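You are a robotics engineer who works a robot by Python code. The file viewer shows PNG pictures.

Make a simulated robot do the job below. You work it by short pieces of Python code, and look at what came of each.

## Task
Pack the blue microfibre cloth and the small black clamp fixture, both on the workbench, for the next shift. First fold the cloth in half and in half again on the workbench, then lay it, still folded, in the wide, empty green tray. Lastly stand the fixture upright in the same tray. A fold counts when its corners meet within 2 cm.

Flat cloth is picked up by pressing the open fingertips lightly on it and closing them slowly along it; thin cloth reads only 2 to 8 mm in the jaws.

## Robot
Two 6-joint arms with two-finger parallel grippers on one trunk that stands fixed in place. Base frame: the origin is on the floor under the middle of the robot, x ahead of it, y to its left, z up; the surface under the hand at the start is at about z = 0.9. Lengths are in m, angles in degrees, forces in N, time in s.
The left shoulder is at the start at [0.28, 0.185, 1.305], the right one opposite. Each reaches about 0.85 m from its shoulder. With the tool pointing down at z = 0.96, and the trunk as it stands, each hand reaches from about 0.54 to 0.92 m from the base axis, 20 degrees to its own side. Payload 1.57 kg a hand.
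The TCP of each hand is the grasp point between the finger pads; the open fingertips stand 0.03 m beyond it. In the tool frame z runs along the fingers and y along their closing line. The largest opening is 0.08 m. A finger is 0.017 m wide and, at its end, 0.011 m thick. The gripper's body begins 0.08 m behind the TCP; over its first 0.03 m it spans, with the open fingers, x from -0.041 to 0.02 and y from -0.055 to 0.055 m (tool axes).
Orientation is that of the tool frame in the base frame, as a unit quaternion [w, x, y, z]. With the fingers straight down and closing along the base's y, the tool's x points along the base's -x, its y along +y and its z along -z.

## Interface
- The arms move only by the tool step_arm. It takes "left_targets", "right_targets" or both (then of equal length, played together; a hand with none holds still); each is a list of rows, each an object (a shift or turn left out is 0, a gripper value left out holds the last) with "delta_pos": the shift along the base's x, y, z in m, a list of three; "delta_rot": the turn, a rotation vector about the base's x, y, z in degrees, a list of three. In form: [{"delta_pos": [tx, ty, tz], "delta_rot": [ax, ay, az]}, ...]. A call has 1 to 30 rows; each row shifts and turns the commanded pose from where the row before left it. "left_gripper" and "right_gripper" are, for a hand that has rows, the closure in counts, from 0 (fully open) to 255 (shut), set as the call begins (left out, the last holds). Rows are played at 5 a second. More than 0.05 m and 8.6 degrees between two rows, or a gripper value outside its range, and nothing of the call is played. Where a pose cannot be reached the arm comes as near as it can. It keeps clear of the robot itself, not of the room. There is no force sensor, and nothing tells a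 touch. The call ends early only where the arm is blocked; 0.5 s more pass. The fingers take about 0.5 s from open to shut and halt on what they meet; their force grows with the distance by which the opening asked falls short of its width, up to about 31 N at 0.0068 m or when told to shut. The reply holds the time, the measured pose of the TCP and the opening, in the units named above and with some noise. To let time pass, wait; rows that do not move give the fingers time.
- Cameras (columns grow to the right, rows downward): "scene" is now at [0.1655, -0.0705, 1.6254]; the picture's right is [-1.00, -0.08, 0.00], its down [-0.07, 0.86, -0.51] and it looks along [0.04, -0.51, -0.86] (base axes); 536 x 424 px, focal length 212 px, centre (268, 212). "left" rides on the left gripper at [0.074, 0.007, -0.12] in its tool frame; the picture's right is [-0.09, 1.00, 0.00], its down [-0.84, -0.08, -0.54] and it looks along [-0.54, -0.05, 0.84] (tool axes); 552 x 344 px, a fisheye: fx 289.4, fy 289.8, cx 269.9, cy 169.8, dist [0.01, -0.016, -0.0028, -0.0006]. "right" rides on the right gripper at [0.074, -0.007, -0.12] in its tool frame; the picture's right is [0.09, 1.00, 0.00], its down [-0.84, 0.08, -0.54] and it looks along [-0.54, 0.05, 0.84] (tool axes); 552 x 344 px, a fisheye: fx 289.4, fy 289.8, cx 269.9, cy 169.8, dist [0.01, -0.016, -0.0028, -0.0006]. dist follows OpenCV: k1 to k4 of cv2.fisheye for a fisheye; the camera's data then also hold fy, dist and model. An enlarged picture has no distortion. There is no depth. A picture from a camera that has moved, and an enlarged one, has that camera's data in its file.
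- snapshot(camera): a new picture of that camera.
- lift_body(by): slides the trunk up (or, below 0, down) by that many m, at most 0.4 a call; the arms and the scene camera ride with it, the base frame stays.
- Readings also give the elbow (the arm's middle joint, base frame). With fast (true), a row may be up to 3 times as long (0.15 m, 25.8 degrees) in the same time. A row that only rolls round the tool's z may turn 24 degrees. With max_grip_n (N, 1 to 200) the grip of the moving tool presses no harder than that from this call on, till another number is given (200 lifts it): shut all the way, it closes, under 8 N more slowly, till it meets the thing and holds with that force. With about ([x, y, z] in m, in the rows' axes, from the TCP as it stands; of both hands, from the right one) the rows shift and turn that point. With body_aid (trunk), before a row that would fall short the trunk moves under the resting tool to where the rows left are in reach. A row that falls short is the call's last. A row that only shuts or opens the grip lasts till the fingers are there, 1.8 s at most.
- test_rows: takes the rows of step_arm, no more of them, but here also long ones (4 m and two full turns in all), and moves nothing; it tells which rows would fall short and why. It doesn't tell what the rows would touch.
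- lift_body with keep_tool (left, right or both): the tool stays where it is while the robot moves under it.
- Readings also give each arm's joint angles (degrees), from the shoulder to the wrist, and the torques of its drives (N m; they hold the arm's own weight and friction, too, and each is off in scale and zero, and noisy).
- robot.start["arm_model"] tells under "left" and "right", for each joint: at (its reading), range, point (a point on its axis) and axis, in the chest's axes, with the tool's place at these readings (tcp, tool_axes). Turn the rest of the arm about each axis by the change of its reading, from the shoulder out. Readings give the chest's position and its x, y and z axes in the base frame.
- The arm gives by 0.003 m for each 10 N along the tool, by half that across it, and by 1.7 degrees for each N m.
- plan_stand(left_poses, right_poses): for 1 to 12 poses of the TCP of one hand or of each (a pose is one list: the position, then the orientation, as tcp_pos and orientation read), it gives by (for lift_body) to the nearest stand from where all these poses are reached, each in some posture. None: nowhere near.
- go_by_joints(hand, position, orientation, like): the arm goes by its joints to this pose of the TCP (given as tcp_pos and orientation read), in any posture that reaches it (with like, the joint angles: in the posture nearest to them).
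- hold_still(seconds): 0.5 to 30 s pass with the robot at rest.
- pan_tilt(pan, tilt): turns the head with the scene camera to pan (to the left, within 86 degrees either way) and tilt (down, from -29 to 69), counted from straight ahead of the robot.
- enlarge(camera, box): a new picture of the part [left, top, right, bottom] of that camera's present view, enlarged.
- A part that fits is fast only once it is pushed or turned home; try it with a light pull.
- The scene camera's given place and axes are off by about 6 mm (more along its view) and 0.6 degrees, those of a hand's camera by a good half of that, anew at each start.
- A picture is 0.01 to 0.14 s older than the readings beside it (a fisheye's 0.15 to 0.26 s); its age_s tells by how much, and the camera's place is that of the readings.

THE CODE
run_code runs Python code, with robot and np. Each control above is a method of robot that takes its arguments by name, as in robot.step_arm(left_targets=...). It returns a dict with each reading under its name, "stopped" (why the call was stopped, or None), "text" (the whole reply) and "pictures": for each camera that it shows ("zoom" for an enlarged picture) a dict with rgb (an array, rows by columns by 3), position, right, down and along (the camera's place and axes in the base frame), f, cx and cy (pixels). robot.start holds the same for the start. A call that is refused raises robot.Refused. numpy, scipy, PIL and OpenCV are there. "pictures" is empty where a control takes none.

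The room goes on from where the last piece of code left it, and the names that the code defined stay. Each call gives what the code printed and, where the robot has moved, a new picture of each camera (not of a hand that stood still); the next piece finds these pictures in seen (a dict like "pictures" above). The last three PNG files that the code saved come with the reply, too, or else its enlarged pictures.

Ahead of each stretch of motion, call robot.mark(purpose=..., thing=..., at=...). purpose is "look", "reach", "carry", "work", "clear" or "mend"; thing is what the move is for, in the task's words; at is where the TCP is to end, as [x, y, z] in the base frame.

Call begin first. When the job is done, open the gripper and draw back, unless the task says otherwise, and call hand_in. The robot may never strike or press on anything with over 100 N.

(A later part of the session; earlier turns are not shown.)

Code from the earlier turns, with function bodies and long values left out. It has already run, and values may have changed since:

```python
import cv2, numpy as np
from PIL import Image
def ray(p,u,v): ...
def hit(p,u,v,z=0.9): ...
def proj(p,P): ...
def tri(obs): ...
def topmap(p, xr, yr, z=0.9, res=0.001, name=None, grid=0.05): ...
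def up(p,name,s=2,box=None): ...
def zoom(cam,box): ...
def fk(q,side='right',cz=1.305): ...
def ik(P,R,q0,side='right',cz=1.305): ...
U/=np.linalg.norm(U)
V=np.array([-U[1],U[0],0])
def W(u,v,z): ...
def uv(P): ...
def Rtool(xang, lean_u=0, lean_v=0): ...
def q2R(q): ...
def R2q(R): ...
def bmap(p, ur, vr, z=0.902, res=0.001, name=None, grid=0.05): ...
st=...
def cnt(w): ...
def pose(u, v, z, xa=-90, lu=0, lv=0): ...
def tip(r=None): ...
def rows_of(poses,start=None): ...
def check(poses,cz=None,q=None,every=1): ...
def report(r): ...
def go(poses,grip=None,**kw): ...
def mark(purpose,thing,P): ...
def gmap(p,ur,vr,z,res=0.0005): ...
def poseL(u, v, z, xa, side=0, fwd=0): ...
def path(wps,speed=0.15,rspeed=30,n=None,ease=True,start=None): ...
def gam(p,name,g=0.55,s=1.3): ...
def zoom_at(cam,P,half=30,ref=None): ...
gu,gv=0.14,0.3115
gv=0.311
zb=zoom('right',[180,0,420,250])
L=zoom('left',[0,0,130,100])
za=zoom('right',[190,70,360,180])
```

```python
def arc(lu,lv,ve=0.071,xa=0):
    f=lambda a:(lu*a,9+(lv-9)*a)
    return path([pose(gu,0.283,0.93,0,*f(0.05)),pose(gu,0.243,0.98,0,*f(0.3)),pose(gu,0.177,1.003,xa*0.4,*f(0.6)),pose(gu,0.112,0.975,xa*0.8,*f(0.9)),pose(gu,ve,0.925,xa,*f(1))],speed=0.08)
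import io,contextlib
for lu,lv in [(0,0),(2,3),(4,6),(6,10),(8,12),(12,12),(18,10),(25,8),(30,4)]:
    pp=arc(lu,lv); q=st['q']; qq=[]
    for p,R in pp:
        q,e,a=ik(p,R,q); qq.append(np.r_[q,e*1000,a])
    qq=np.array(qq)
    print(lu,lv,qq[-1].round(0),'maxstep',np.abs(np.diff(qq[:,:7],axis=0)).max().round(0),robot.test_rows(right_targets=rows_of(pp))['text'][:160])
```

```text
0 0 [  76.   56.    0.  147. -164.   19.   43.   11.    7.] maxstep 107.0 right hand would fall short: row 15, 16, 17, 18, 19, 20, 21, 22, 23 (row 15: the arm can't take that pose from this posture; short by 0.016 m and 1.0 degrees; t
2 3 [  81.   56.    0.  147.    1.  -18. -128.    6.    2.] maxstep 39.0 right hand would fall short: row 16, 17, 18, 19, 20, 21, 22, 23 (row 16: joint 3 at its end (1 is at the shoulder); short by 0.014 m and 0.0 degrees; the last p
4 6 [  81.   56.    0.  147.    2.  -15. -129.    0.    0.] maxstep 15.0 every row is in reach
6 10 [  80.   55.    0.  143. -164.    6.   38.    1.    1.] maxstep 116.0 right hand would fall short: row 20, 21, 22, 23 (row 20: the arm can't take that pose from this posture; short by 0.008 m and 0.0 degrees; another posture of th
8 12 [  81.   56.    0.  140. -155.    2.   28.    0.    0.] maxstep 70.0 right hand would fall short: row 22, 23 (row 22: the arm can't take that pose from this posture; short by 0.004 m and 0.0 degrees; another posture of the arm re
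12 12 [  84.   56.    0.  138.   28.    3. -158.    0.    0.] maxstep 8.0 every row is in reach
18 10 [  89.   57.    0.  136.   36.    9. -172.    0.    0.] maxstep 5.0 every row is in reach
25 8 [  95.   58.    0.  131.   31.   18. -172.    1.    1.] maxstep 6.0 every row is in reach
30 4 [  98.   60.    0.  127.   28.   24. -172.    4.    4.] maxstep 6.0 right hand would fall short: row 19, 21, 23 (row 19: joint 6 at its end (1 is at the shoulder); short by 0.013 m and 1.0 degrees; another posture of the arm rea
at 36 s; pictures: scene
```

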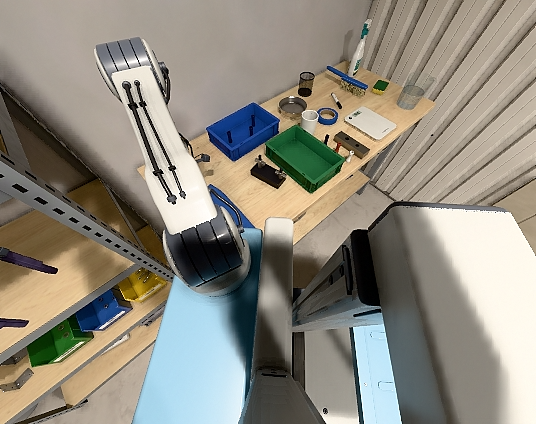

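```python
mark('work','blue microfibre cloth: second fold',pose(gu,0.071,0.925,0,15,13)[0])
pp=path([pose(gu,0.284,0.93,0,0.5,9),pose(gu,0.243,0.98,0,3,10),pose(gu,0.177,1.003,0,7,11),pose(gu,0.115,0.98,0,12,13)],speed=0.08)
check(pp,every=5)
r=go(pp)
L=zoom('left',[0,0,130,100]); gam(L,'a.png',0.7)
zb=zoom('right',[100,0,450,260]); gam(zb,'b.png',0.7)
```

```text
0 tip [0.14  0.291 0.91 ] q [  59.   61.    0.  103.   -6.   25. -100.] err 0.0 0.0 elb [0.11 0.22 1.43]
5 tip [0.14  0.264 0.961] q [  61.   52.    0.  112.   -3.   26. -105.] err 0.0 0.0 elb [0.11 0.19 1.48]
10 tip [0.14  0.192 1.001] q [  68.   41.    0.  126.    3.   24. -117.] err 0.0 0.0 elb [0.13 0.15 1.53]
15 tip [0.14  0.131 0.99 ] q [  75.   42.    0.  134.    7.   20. -129.] err 0.0 0.0 elb [0.16 0.14 1.52]
17 tip [0.14  0.115 0.98 ] q [  78.   45.    0.  135.    9.   18. -132.] err 0.0 0.0 elb [0.17 0.14 1.51]
t 40.2 stop None tip [0.1396 0.1151 0.9812] err [0.0003 0.0003 0.0012] rot 0.14 open 0.0093 q [77.8, 44.3, 0.0, 135.2, 8.5, 18.2, -132.2] tq [0.29, -11.22, -0.52, -0.02, 0.12, 0.23, -0.1] cz 1.305
at 40 s; pictures: scene, right, a.png, b.png
```

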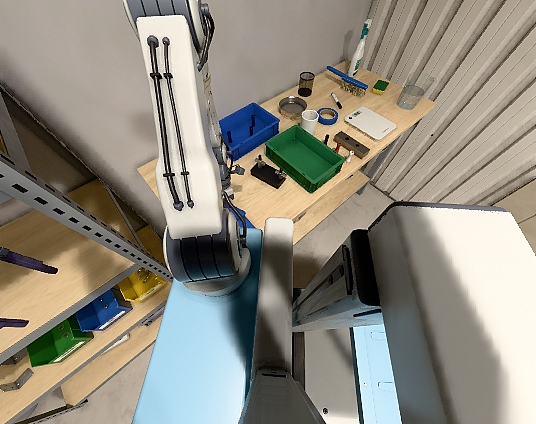

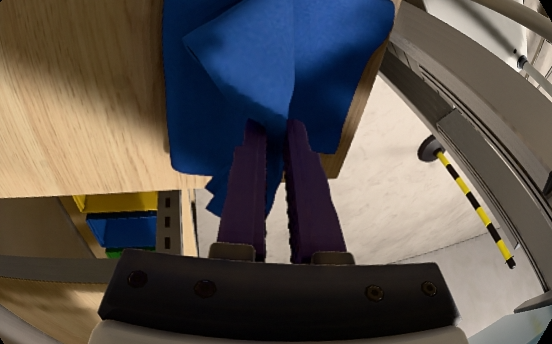

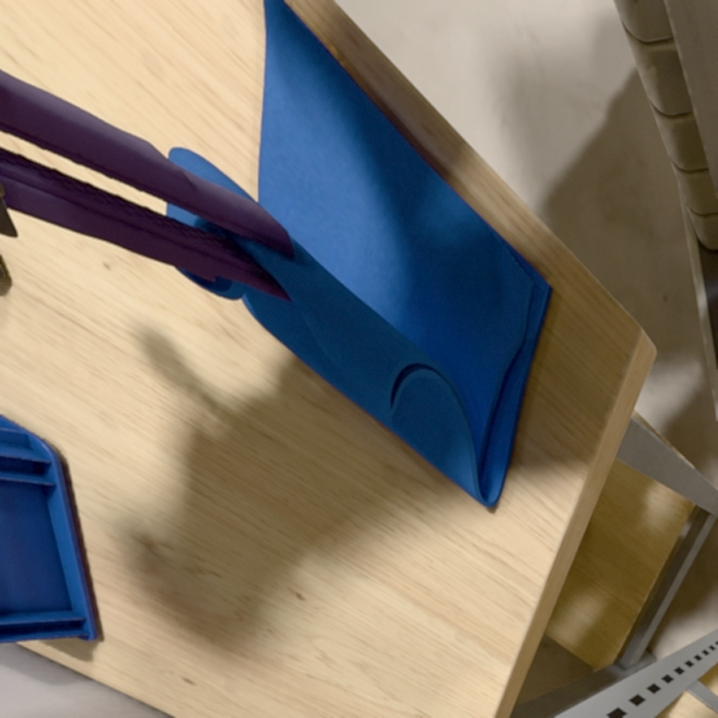

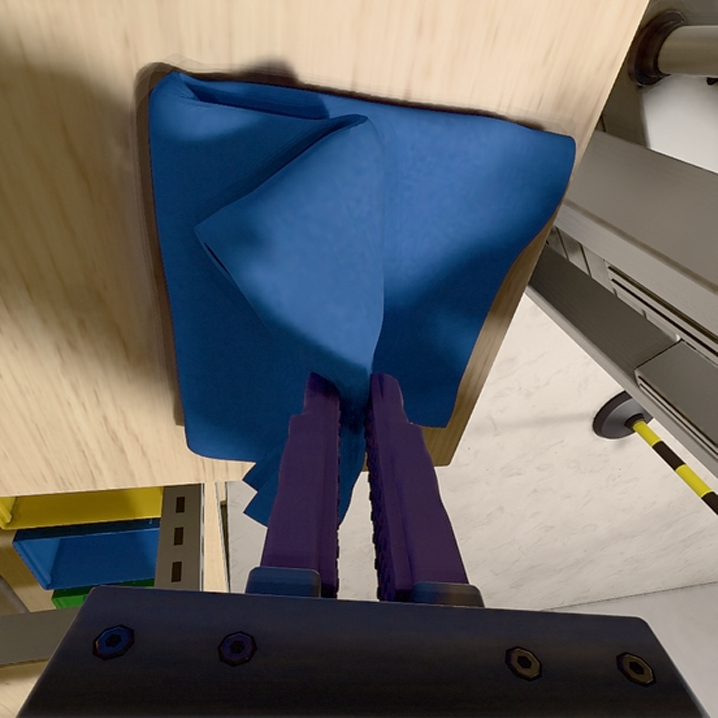

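```python
pp=path([pose(gu,0.086,0.955,0,14,13),pose(gu,0.070,0.926,0,15,13)],speed=0.07)
check(pp,every=3)
r=go(pp)
L=zoom('left',[0,0,130,100]); gam(L,'a.png',0.6)
zb=zoom('right',[100,0,450,260]); gam(zb,'b.png',0.6)
bmap(zb,(0.02,0.26),(-0.02,0.22),z=0.908,res=0.0003,grid=0.02,name='c.png')
```

```text
0 tip [0.14  0.109 0.976] q [  79.   45.    0.  135.    9.   17. -134.] err 0.0 0.0 elb [0.18 0.14 1.51]
3 tip [0.14  0.084 0.952] q [  83.   51.    0.  137.   13.   12. -143.] err 0.0 0.0 elb [0.2  0.14 1.49]
6 tip [0.14  0.07  0.926] q [  86.   56.    0.  136.   19.    8. -151.] err 0.0 0.0 elb [0.22 0.15 1.46]
t 42.4 stop None tip [0.1398 0.0693 0.9276] err [-0.0003  0.0007  0.0016] rot 0.14 open 0.0093 q [85.5, 55.9, 0.0, 136.3, 17.6, 7.8, -149.4] tq [0.01, -10.35, -0.39, 1.41, 0.1, 0.25, -0.1] cz 1.305
at 42 s; pictures: scene, right, a.png, b.png, c.png
```

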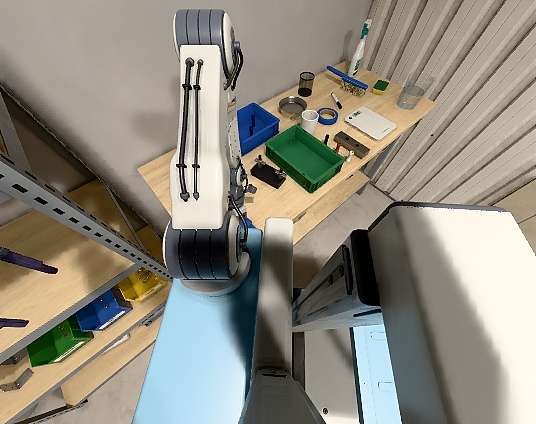

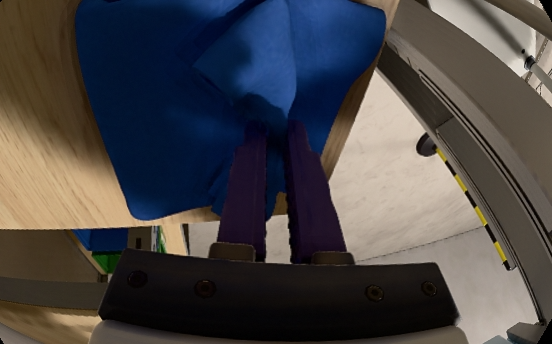

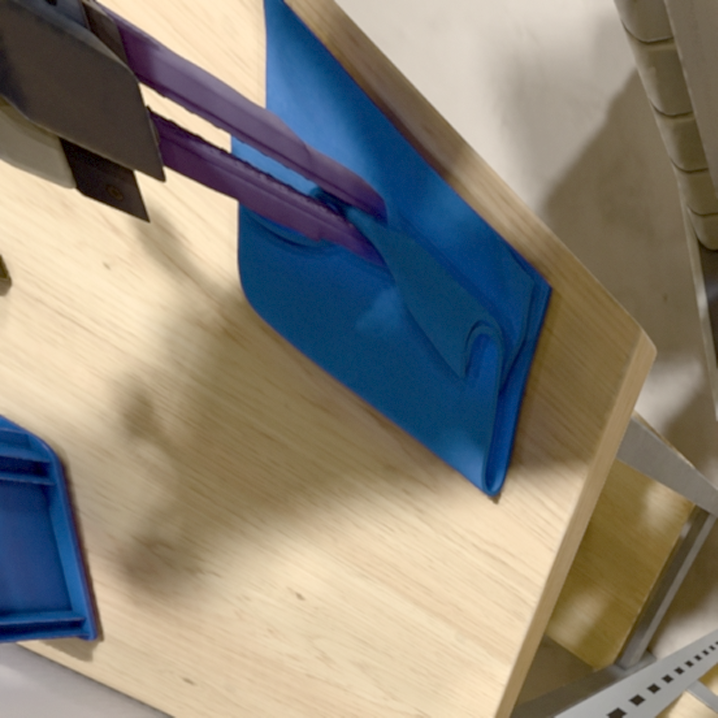

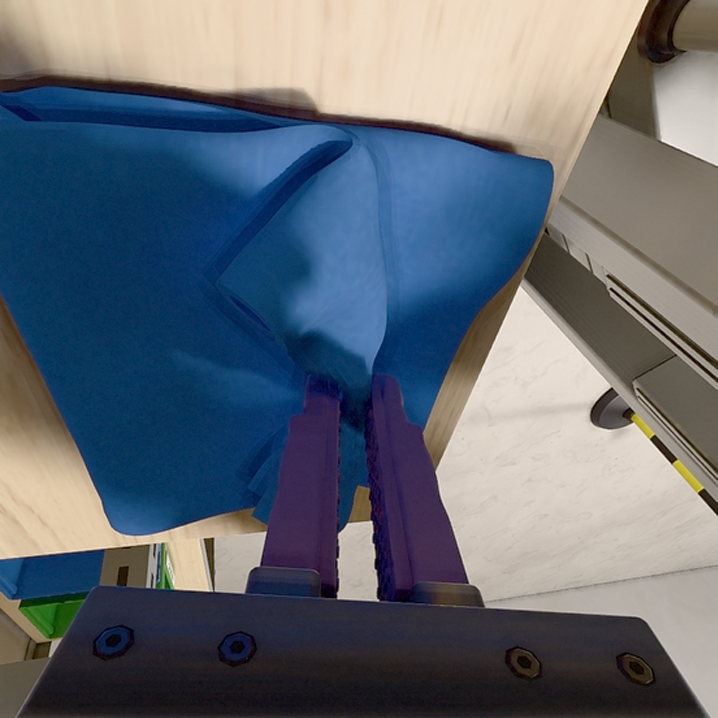

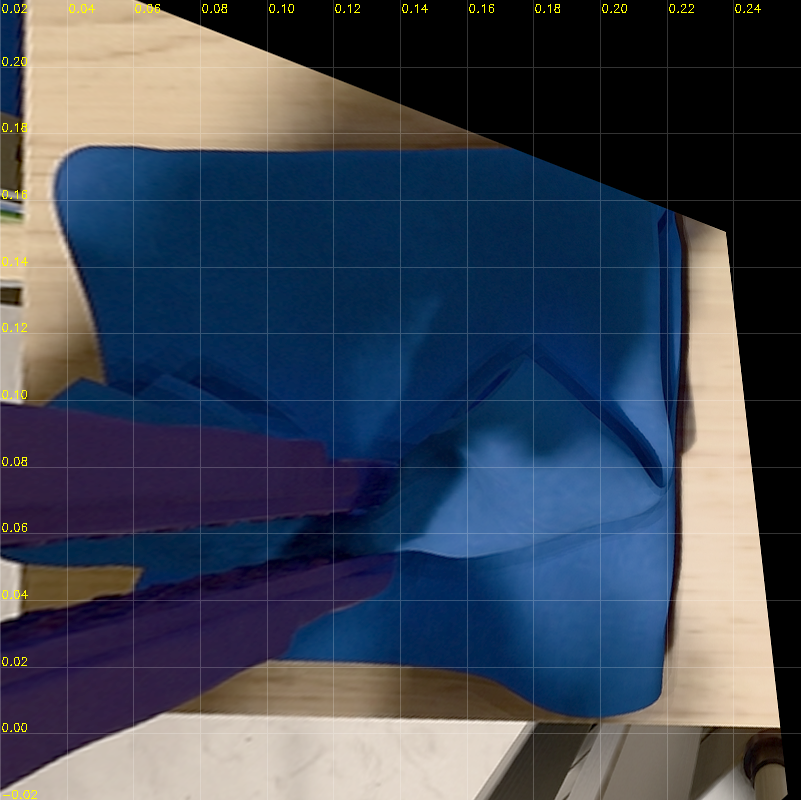

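```python
pp=[pose(gu,0.070-d,0.926+h,0,15+d*100,13+d*150) for d,h in ((0.008,0.001),(0.018,0.003),(0.028,0.005),(0.034,0.007))]
check(pp)
t=robot.test_rows(right_targets=rows_of(pp))['text']; print(t)
if 'every row' in t:
    r=go(pp,grip=cnt(0.07))
L=zoom('left',[0,0,130,100]); gam(L,'a.png',0.6)
zb=zoom('right',[100,0,450,260]); gam(zb,'b.png',0.6)
```

```text
0 tip [0.14  0.062 0.927] q [  87.   56.    0.  136.   13.    9. -146.] err 0.0 0.0 elb [0.23 0.14 1.46]
1 tip [0.14  0.052 0.929] q [  88.   57.    0.  136.    7.   11. -141.] err 0.0 0.0 elb [0.23 0.14 1.46]
2 tip [0.14  0.042 0.931] q [  89.   57.    0.  136.    2.   12. -137.] err 0.0 0.0 elb [0.24 0.14 1.45]
3 tip [0.14  0.036 0.933] q [  90.   57.    0.  136.   -0.   13. -135.] err 0.0 0.0 elb [0.24 0.13 1.45]
every row is in reach
t 43.8 stop None tip [0.1392 0.0358 0.9348] err [0.0004 0.0006 0.0017] rot 0.34 open 0.07 q [89.8, 56.5, 0.0, 135.9, -0.6, 13.5, -135.3] tq [0.03, -11.11, -0.5, 1.21, 0.04, 0.48, 0.0] cz 1.305
at 44 s; pictures: scene, right, a.png, b.png
```

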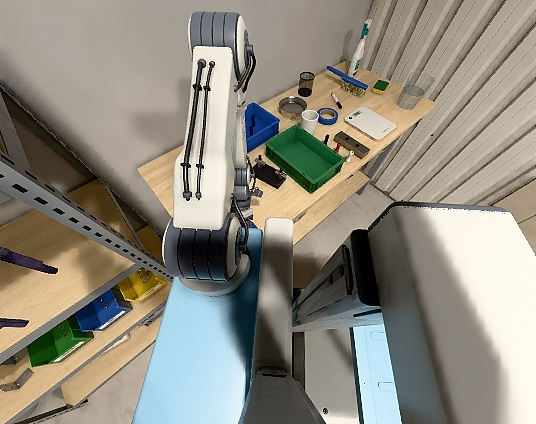

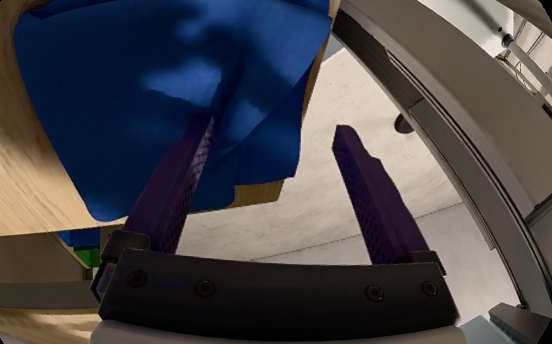

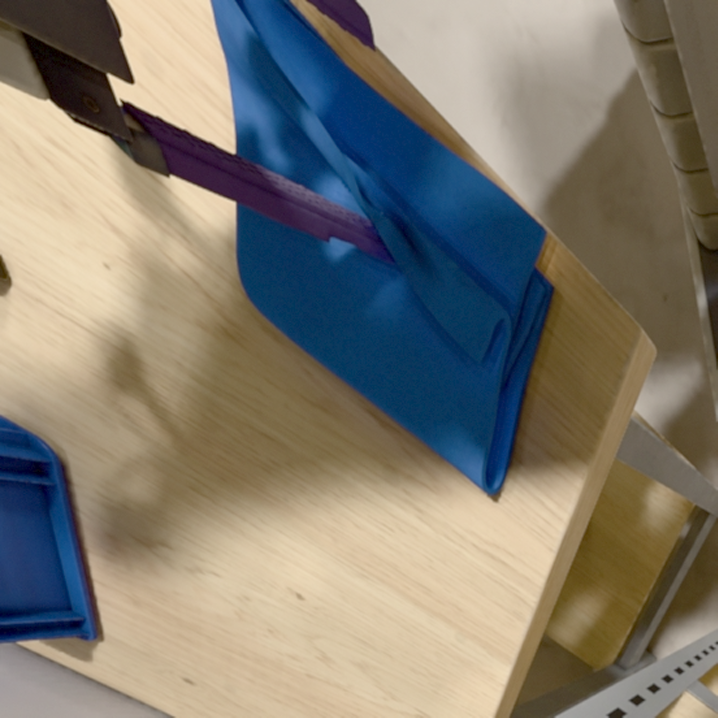

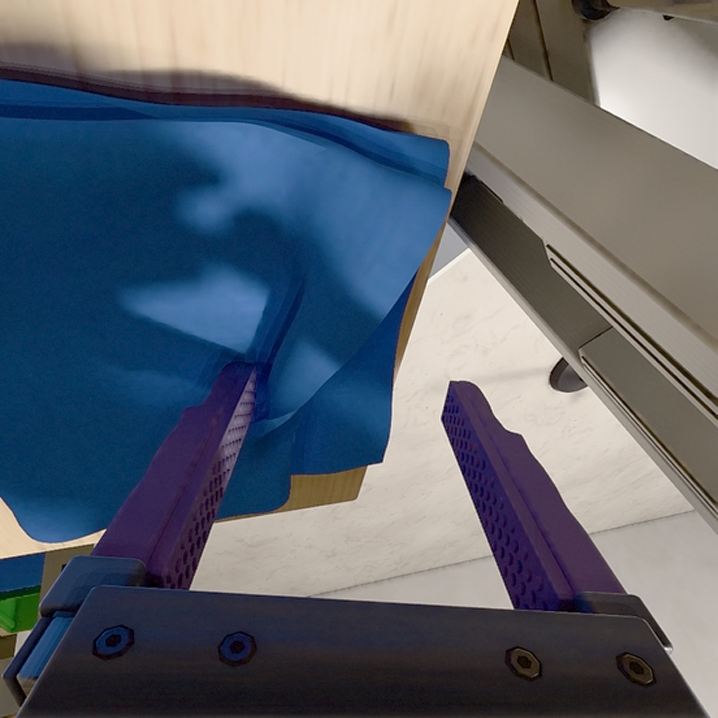

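```python
L=zoom('left',[0,0,170,8])
im=(255*(L['rgb']/255.)**0.55).astype(np.uint8)
c=proj(L,W(0.12,0.08,0.91))[0].astype(int); x0,y0=max(0,c[0]-130),max(0,c[1]-130)
Image.fromarray(cv2.resize(im[y0:y0+260,x0:x0+260],None,fx=3.3,fy=3.3,interpolation=cv2.INTER_CUBIC)).save('a.png'); print(x0,y0)
bmap(L,(0.02,0.26),(-0.03,0.21),z=0.908,res=0.0003,grid=0.02,name='b.png')
zb=zoom('right',[150,50,340,230]); gam(zb,'c.png',0.5)
```

```text
229 106
at 44 s; pictures: a.png, b.png, c.png
```

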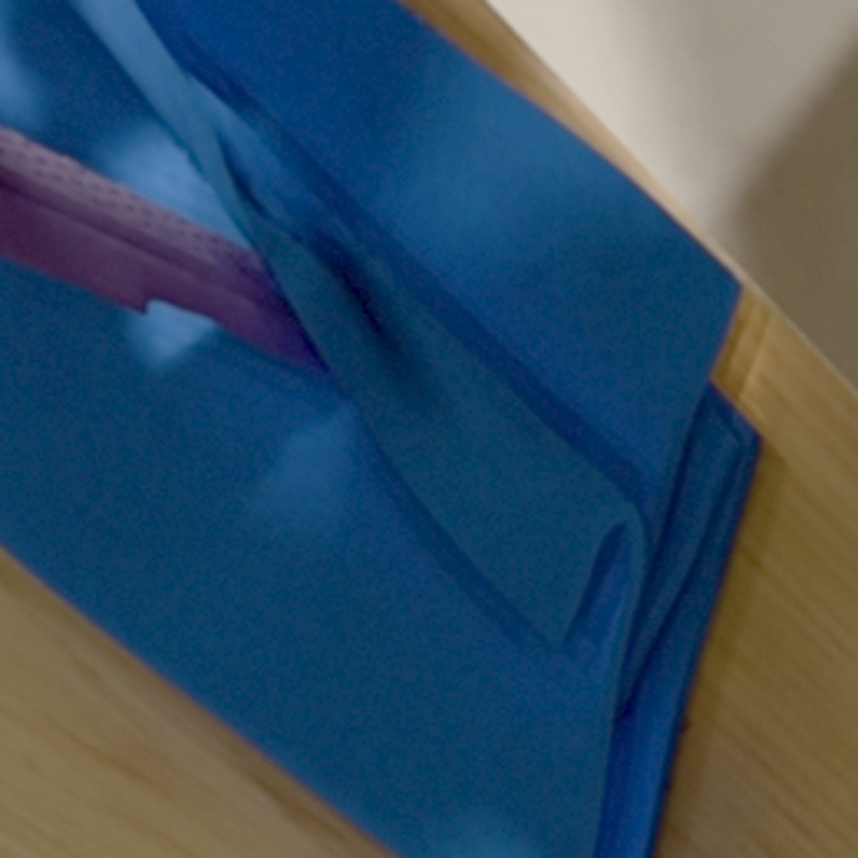

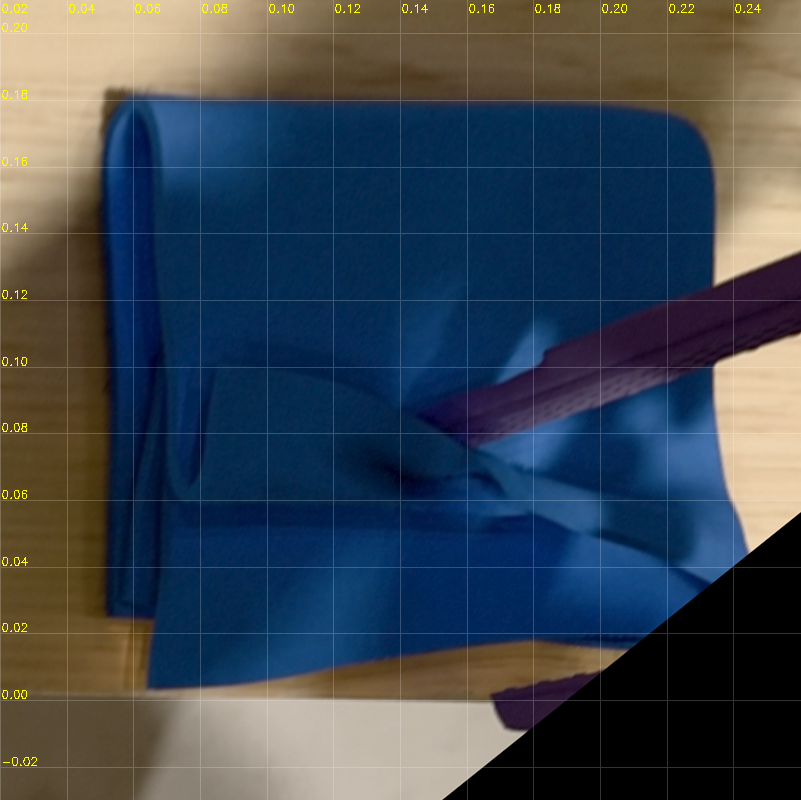

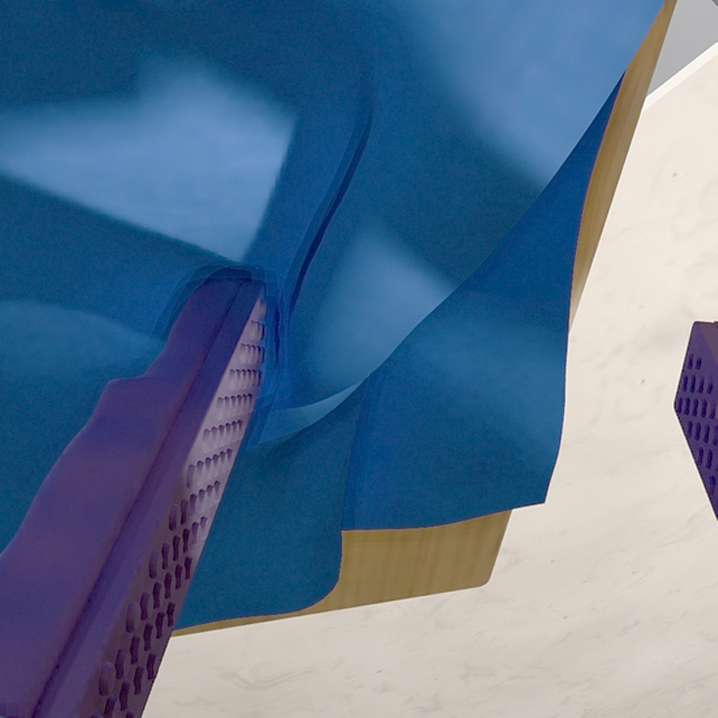

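```python
def pose_f(u,v,z,xa,lu,lv,side,gap):
    # (u,v,z): tip of one pad; side=+1/-1 along the tool's y
    R=Rtool(xa,lu,lv); return W(u,v,z)-0.03*R[:,2]-side*gap/2*R[:,1],R
R=st['R']; print('y axis',R[:,1]@U,R[:,1]@V,R[2,1])
for s in (-1,1): print(s,uv(st['P']+0.03*R[:,2]+s*0.035*R[:,1]))
sd=1 if R[:,1]@V>0 else -1
pp=path([pose_f(0.118,0.064,0.926,-3,19,20,sd,0.07),pose_f(0.098,0.045,0.928,-8,19,24,sd,0.07),pose_f(0.092,0.028,0.940,-12,19,27,sd,0.07)],speed=0.06)
check(pp,every=2)
print(robot.test_rows(right_targets=rows_of(pp))['text'])
```

```text
y axis 0.04987288656984006 -0.9509402583198855 0.30532821731982335
-1 [0.1383 0.0693 0.9223]
1 [0.1417 0.0027 0.9437]
0 tip [0.134 0.035 0.935] q [  89.   57.    0.  136.    1.   13. -135.] err 0.0 0.0 elb [0.24 0.14 1.46]
2 tip [0.117 0.031 0.939] q [  86.   57.    0.  138.    3.   13. -132.] err 0.0 0.0 elb [0.23 0.15 1.46]
4 tip [0.097 0.015 0.943] q [  82.   58.    0.  140.    1.   12. -122.] err 0.0 0.0 elb [0.21 0.16 1.45]
6 tip [0.089 0.003 0.952] q [  81.   57.    0.  142.   -3.   13. -113.] err 0.0 0.0 elb [0.21 0.16 1.45]
7 tip [ 0.088 -0.002  0.958] q [  81.   56.    0.  143.   -4.   14. -110.] err 0.0 0.0 elb [0.21 0.16 1.46]
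every row is in reach
at 44 s; pictures: scene
```

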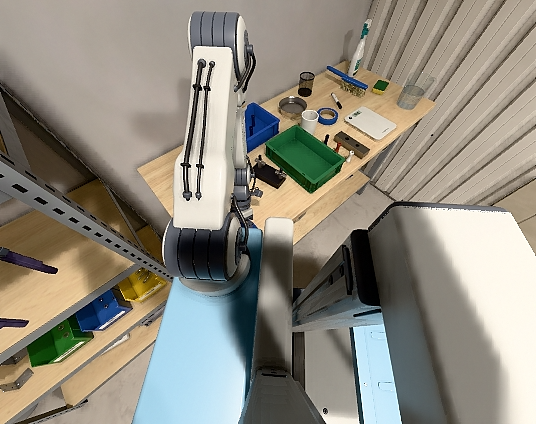

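```python
mark('work','blue microfibre cloth: brush the curled corner flat',pp[-1][0])
r=go(pp)
def leftview(name1='a.png',name2='b.png',z=0.908,ctr=(0.12,0.08)):
    L=zoom('left',[0,0,170,8])
    im=(255*(L['rgb']/255.)**0.55).astype(np.uint8)
    c=proj(L,W(ctr[0],ctr[1],0.91))[0].astype(int); x0,y0=max(0,c[0]-130),max(0,c[1]-130)
    Image.fromarray(cv2.resize(im[y0:y0+260,x0:x0+260],None,fx=3.3,fy=3.3,interpolation=cv2.INTER_CUBIC)).save(name1); print('crop',x0,y0)
    bmap(L,(0.02,0.26),(-0.03,0.21),z=z,res=0.0003,grid=0.02,name=name2)
    return L
L=leftview()
zb=zoom('right',[60,0,340,240]); gam(zb,'c.png',0.5)
```

```text
t 45.9 stop None tip [ 0.0878 -0.0016  0.9587] err [ 0.0003 -0.0003  0.0012] rot 0.32 open 0.07 q [80.9, 55.9, 0.0, 143.5, -4.3, 13.5, -110.4] tq [-0.35, -10.37, -0.71, 2.22, -0.02, 0.58, -0.02] cz 1.305
crop 229 107
at 46 s; pictures: scene, right, a.png, b.png, c.png
```

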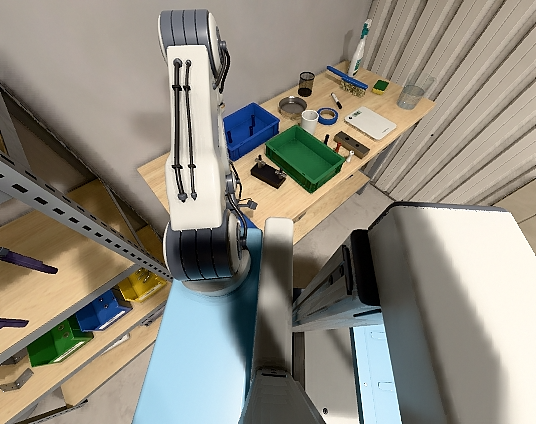

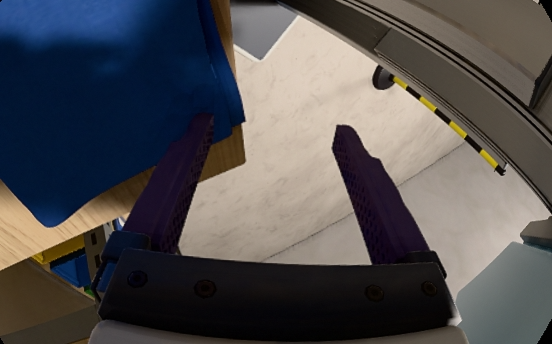

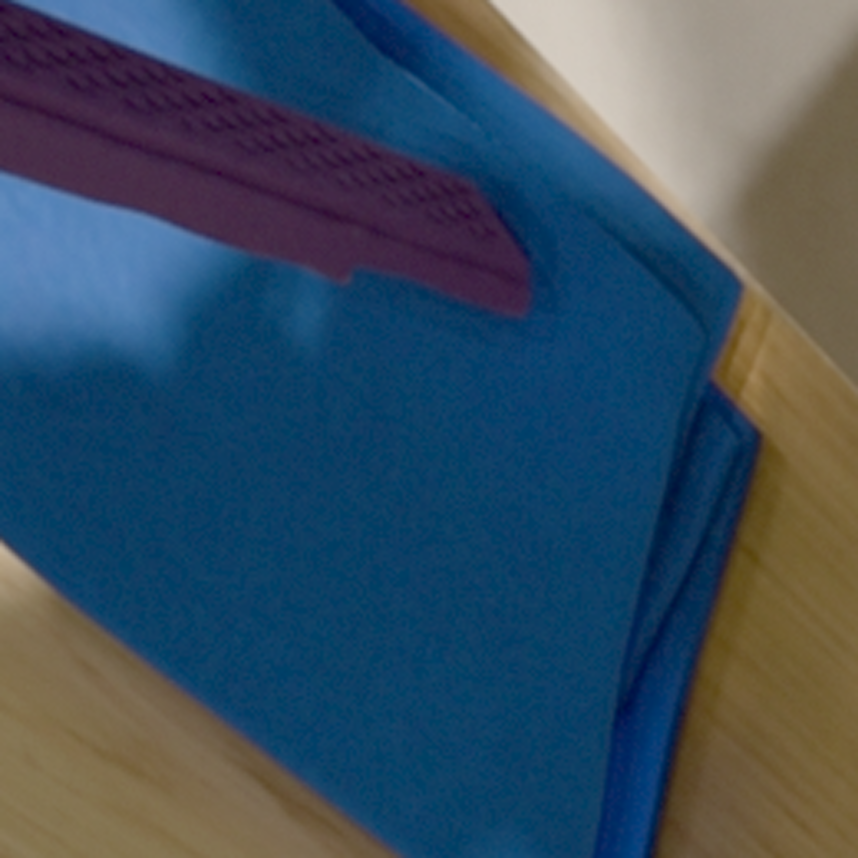

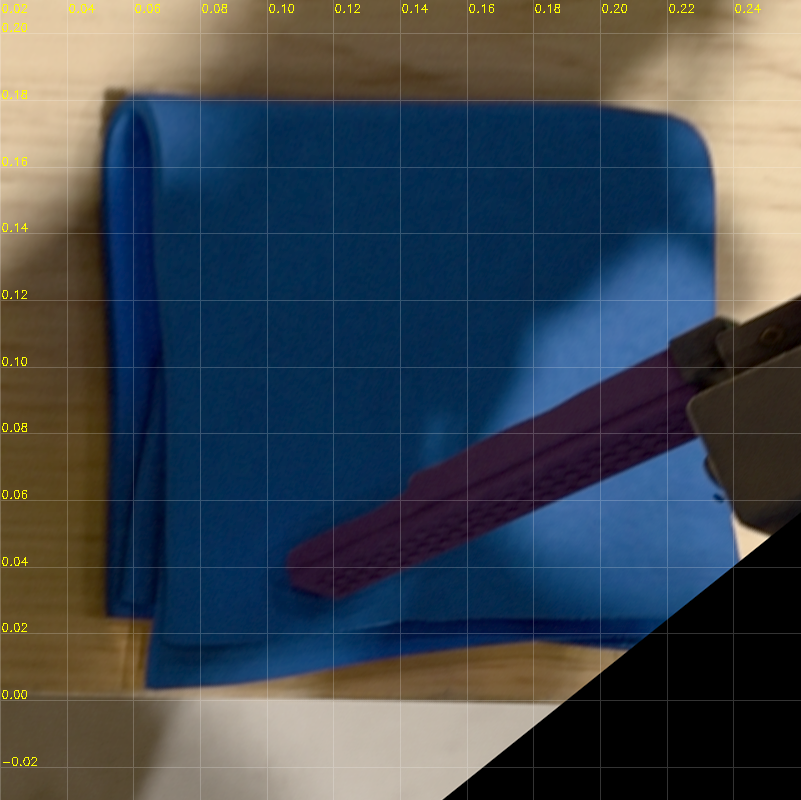

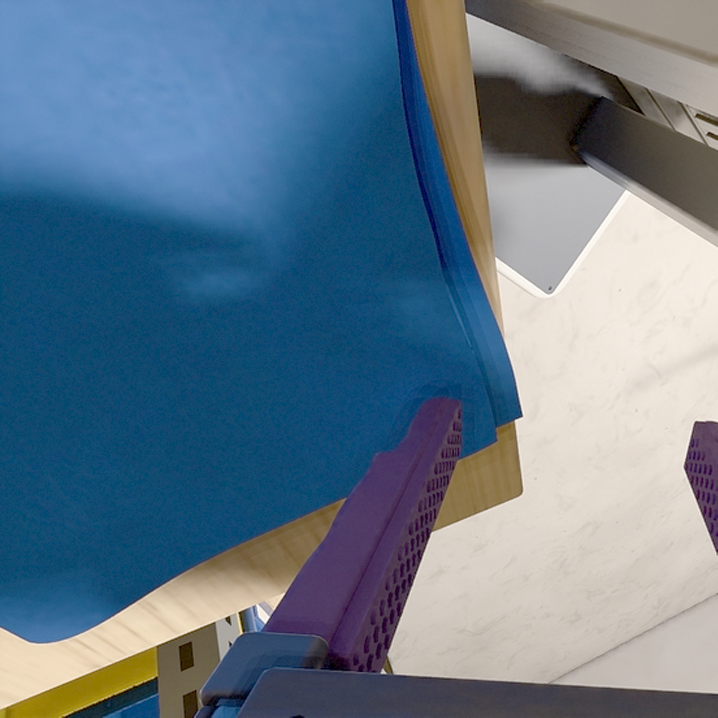

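```python
X,e=tri([(L,229+741/3.3-0.35,107+287/3.3-0.35),(zb,522/1.3,417/1.3)]); print('C',uv(X),e)
X,e=tri([(L,229+708/3.3-0.35,107+340/3.3-0.35),(zb,497/1.3,441/1.3)]); print('B',uv(X),e)
print('bench corner',uv(hit(zb,521/1.3,494/1.3,0.9005)),'C',uv(hit(zb,522/1.3,417/1.3,0.906)),'B',uv(hit(zb,497/1.3,441/1.3,0.911)))
pp=path([pose(0.094,0.001,0.958,-50,9,31),poseL(0.099,0.004,0.94,-84,31,0)],speed=0.1,rspeed=35)
check(pp,every=3)
print(robot.test_rows(right_targets=rows_of(pp+[poseL(0.099,0.003,0.903,-84,31,0)]))['text'])
```

```text
C [0.0621 0.0001 0.9133] [0.004886375135690734, 0.004886375135690621]
B [0.0616 0.014  0.9202] [0.0049390230013844376, 0.004939023001384344]
bench corner [ 0.0025 -0.0039  0.9005] C [ 0.0554 -0.0077  0.906 ] B [0.0527 0.0063 0.911 ]
0 tip [ 0.088 -0.002  0.958] q [  80.   56.    0.  143.   -6.   14. -104.] err 0.0 0.0 elb [0.2  0.16 1.46]
3 tip [ 0.091 -0.001  0.958] q [ 76.  56.   0. 143. -13.  14. -79.] err 0.0 0.0 elb [0.18 0.18 1.46]
6 tip [0.094 0.001 0.958] q [ 71.  56.   0. 143. -24.  14. -44.] err 0.0 0.0 elb [0.16 0.19 1.46]
9 tip [0.097 0.003 0.952] q [ 66.  57.   0. 144. -42.  12.  -1.] err 0.0 0.0 elb [0.14 0.2  1.45]
12 tip [0.099 0.004 0.943] q [ 61.  59.   0. 144. -61.  12.  37.] err 0.0 0.0 elb [0.12 0.22 1.44]
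13 tip [0.099 0.004 0.94 ] q [ 59.  60.   0. 144. -66.  12.  47.] err 0.0 0.0 elb [0.11 0.22 1.44]
every row is in reach
at 46 s; pictures: scene
```

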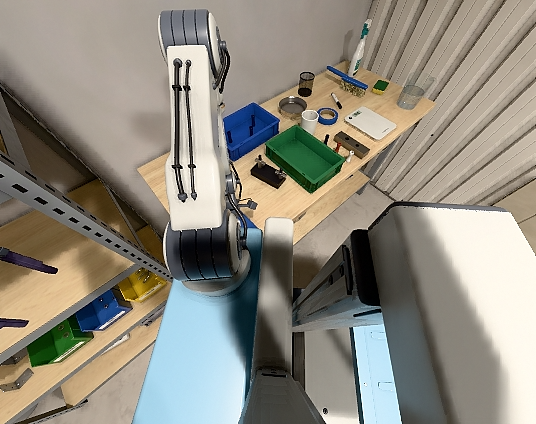

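```python
zb_prev=zb; L_prev=L
zc_prev=zoom('right',[190,90,270,170])
mark('mend','blue microfibre cloth: overhanging corner of the second fold',poseL(0.099,0.003,0.903,-84,31,0)[0])
r=go(pp,grip=cnt(0.04))
zh=zoom('right',[190,40,400,200]); gam(zh,'a.png',0.5)
bmap(zh,(0.03,0.19),(-0.03,0.09),z=0.908,res=0.0002,grid=0.01,name='b.png')
gam(zc_prev,'c.png',0.5)
```

```text
t 49.3 stop None tip [0.0992 0.0051 0.9408] err [ 0.0007 -0.0009  0.0008] rot 0.11 open 0.0397 q [59.2, 59.7, 0.0, 144.4, -63.7, 12.0, 44.8] tq [-0.33, -9.77, -0.51, 2.3, 0.14, 0.41, -0.02] cz 1.305
at 49 s; pictures: scene, right, a.png, b.png, c.png
```

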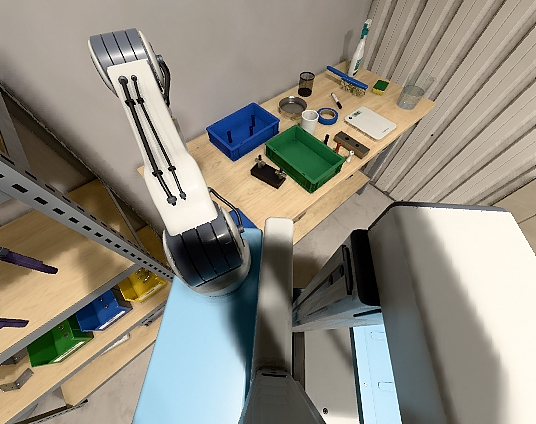

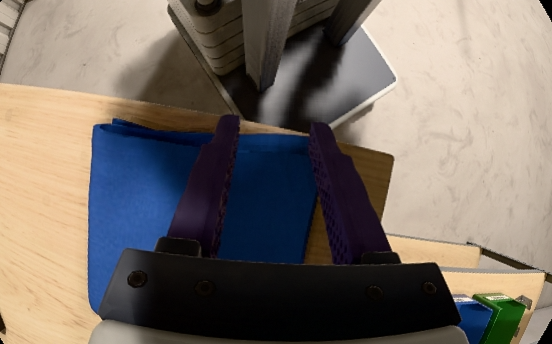

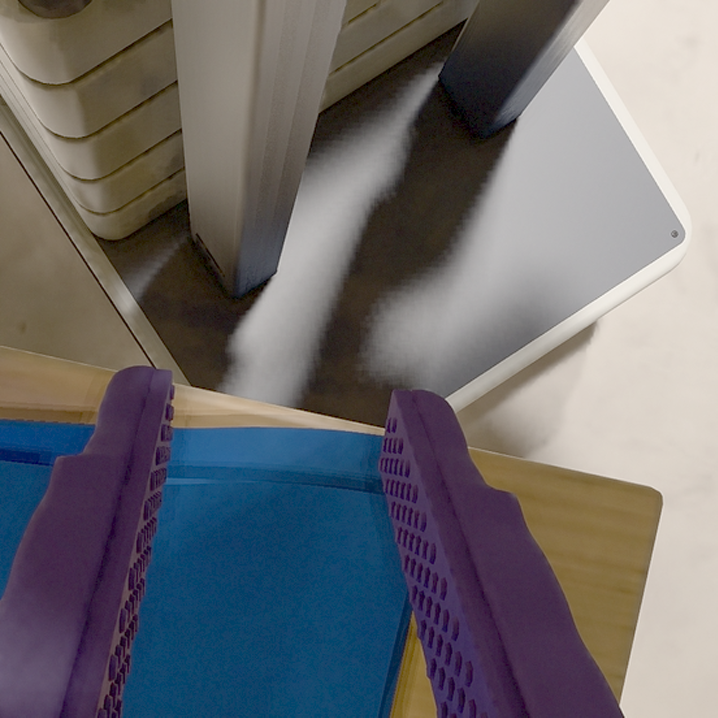

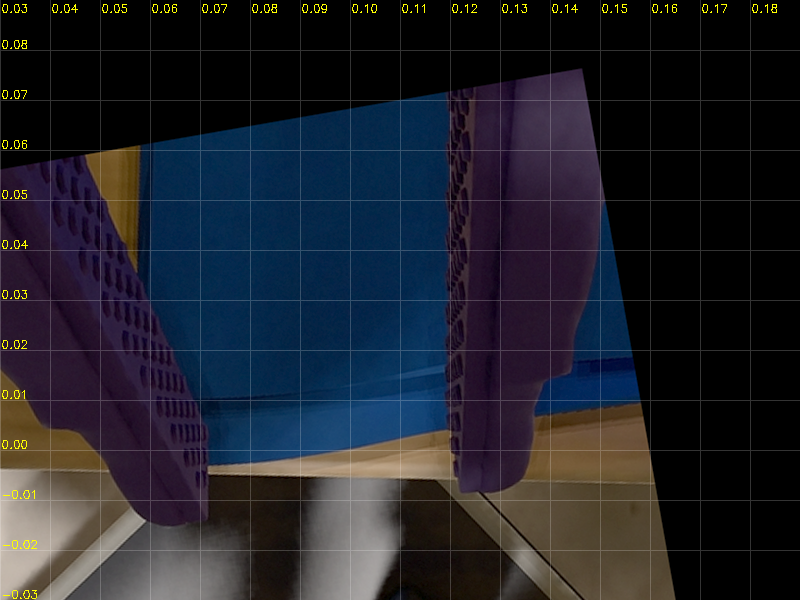

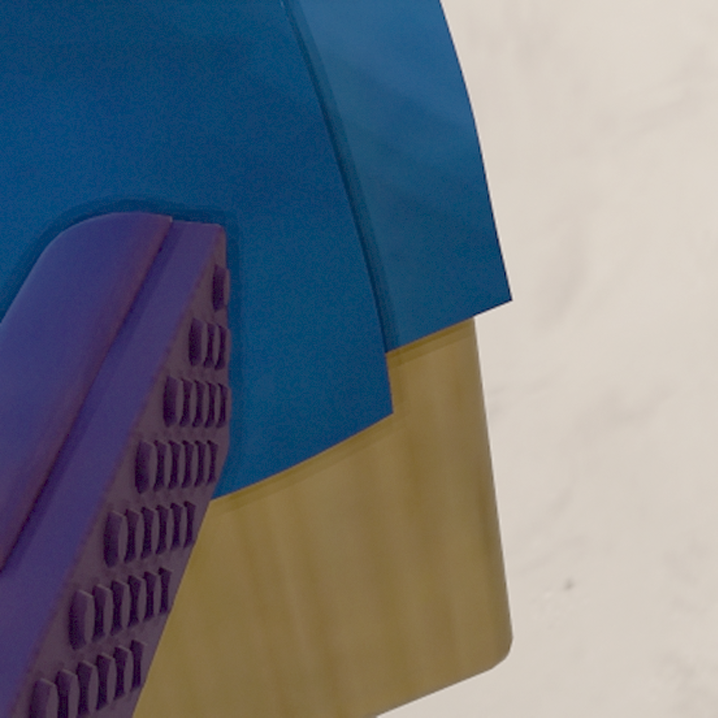

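```python
ph=robot.snapshot(camera='right')['pictures']['right']
zh2=zoom('right',[70,90,200,220]); zh3=zoom('right',[270,130,400,270])
L=zoom('left',[0,0,170,8])
print('left cam',uv(L['position']),'right cam',uv(ph['position']),'prev',uv(zc_prev['position']))
a=bmap(L_prev,(-0.02,0.10),(-0.02,0.20),z=0.9005,res=0.00025,grid=0.01)
b=bmap(zh3,(-0.02,0.10),(-0.02,0.20),z=0.9005,res=0.00025,grid=0.01)
c=bmap(zb_prev,(-0.02,0.10),(-0.02,0.20),z=0.9005,res=0.00025,grid=0.01)
Image.fromarray(np.hstack([a,b,c])).save('a.png')
gam(zh2,'b.png',0.5)
bmap(ph,(0.02,0.26),(-0.03,0.21),z=0.912,res=0.0003,grid=0.02,name='c.png')
```

```text
left cam [-0.2121  0.0407  1.3579] right cam [0.1049 0.0202 1.1079] prev [0.2044 0.052  1.0662]
at 49 s; pictures: a.png, b.png, c.png
```

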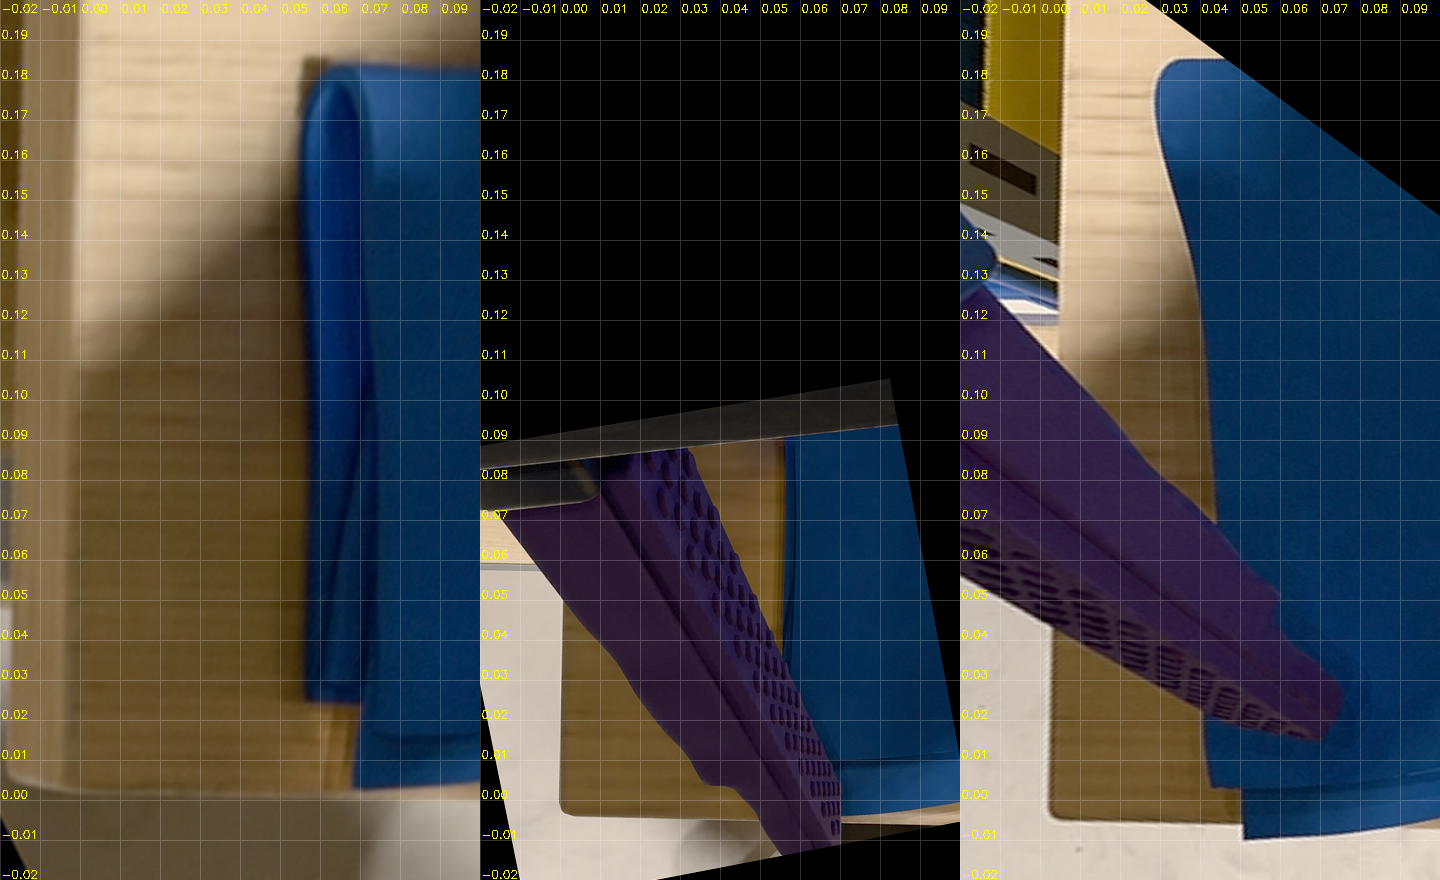

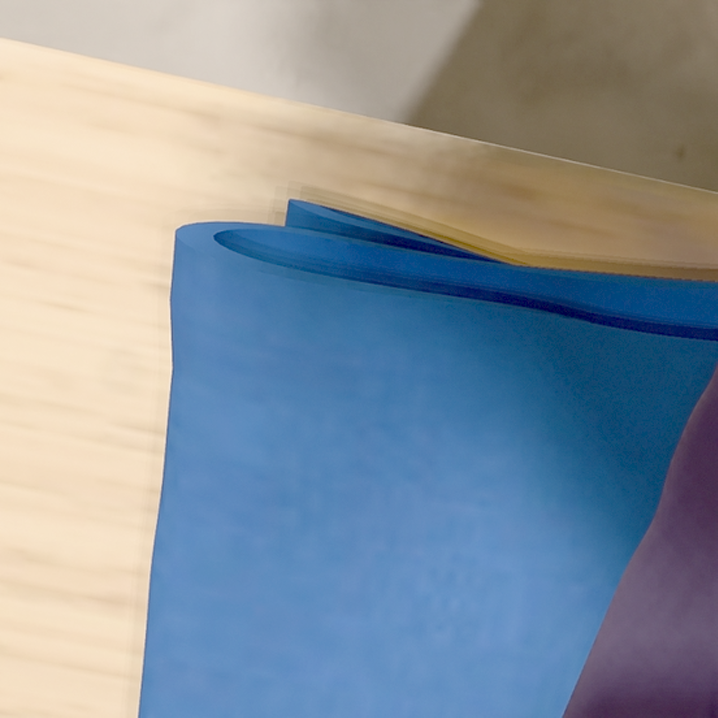

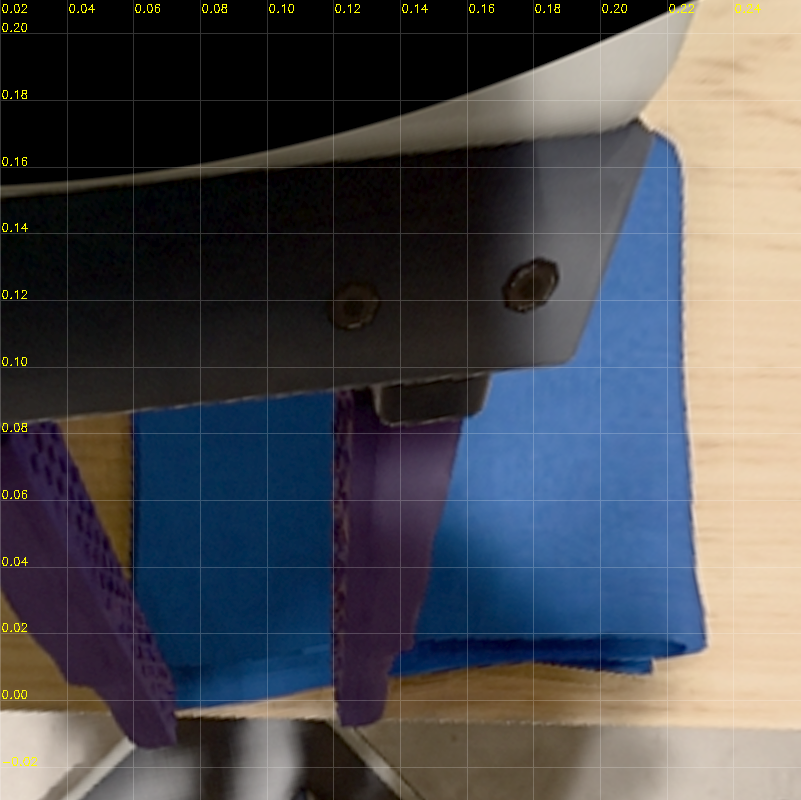

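```python
cu,cv=0.0815,0.0055
pp=path([poseL(0.086,0.005,0.932,-84,31),poseL(cu,cv,0.912,-84,31)],speed=0.05)+[poseL(cu,cv,0.908,-84,31),poseL(cu,cv,0.9055,-84,31)]
check(pp,every=3)
r=go(pp,grip=cnt(0.047))
zh=zoom('right',[190,50,380,200]); gam(zh,'a.png',0.5)
L=leftview('b.png','c.png',z=0.912)
```

```text
0 tip [0.093 0.004 0.938] q [ 58.  61.   0. 144. -65.  11.  48.] err 0.0 0.0 elb [0.1  0.22 1.44]
3 tip [0.082 0.005 0.918] q [ 55.  65.   0. 142. -71.   9.  56.] err 0.0 0.0 elb [0.09 0.23 1.41]
6 tip [0.081 0.006 0.906] q [ 55.  67.   0. 140. -77.   9.  62.] err 0.0 0.0 elb [0.09 0.24 1.4 ]
t 51.3 stop None tip [0.0827 0.0045 0.9078] err [-0.0015 -0.0002  0.0023] rot 0.15 open 0.0471 q [54.5, 67.0, 0.0, 140.7, -74.5, 8.8, 60.2] tq [-0.35, -9.42, -0.62, 1.73, -0.06, -0.03, -0.07] cz 1.305
crop 229 106
at 51 s; pictures: scene, right, a.png, b.png, c.png
```

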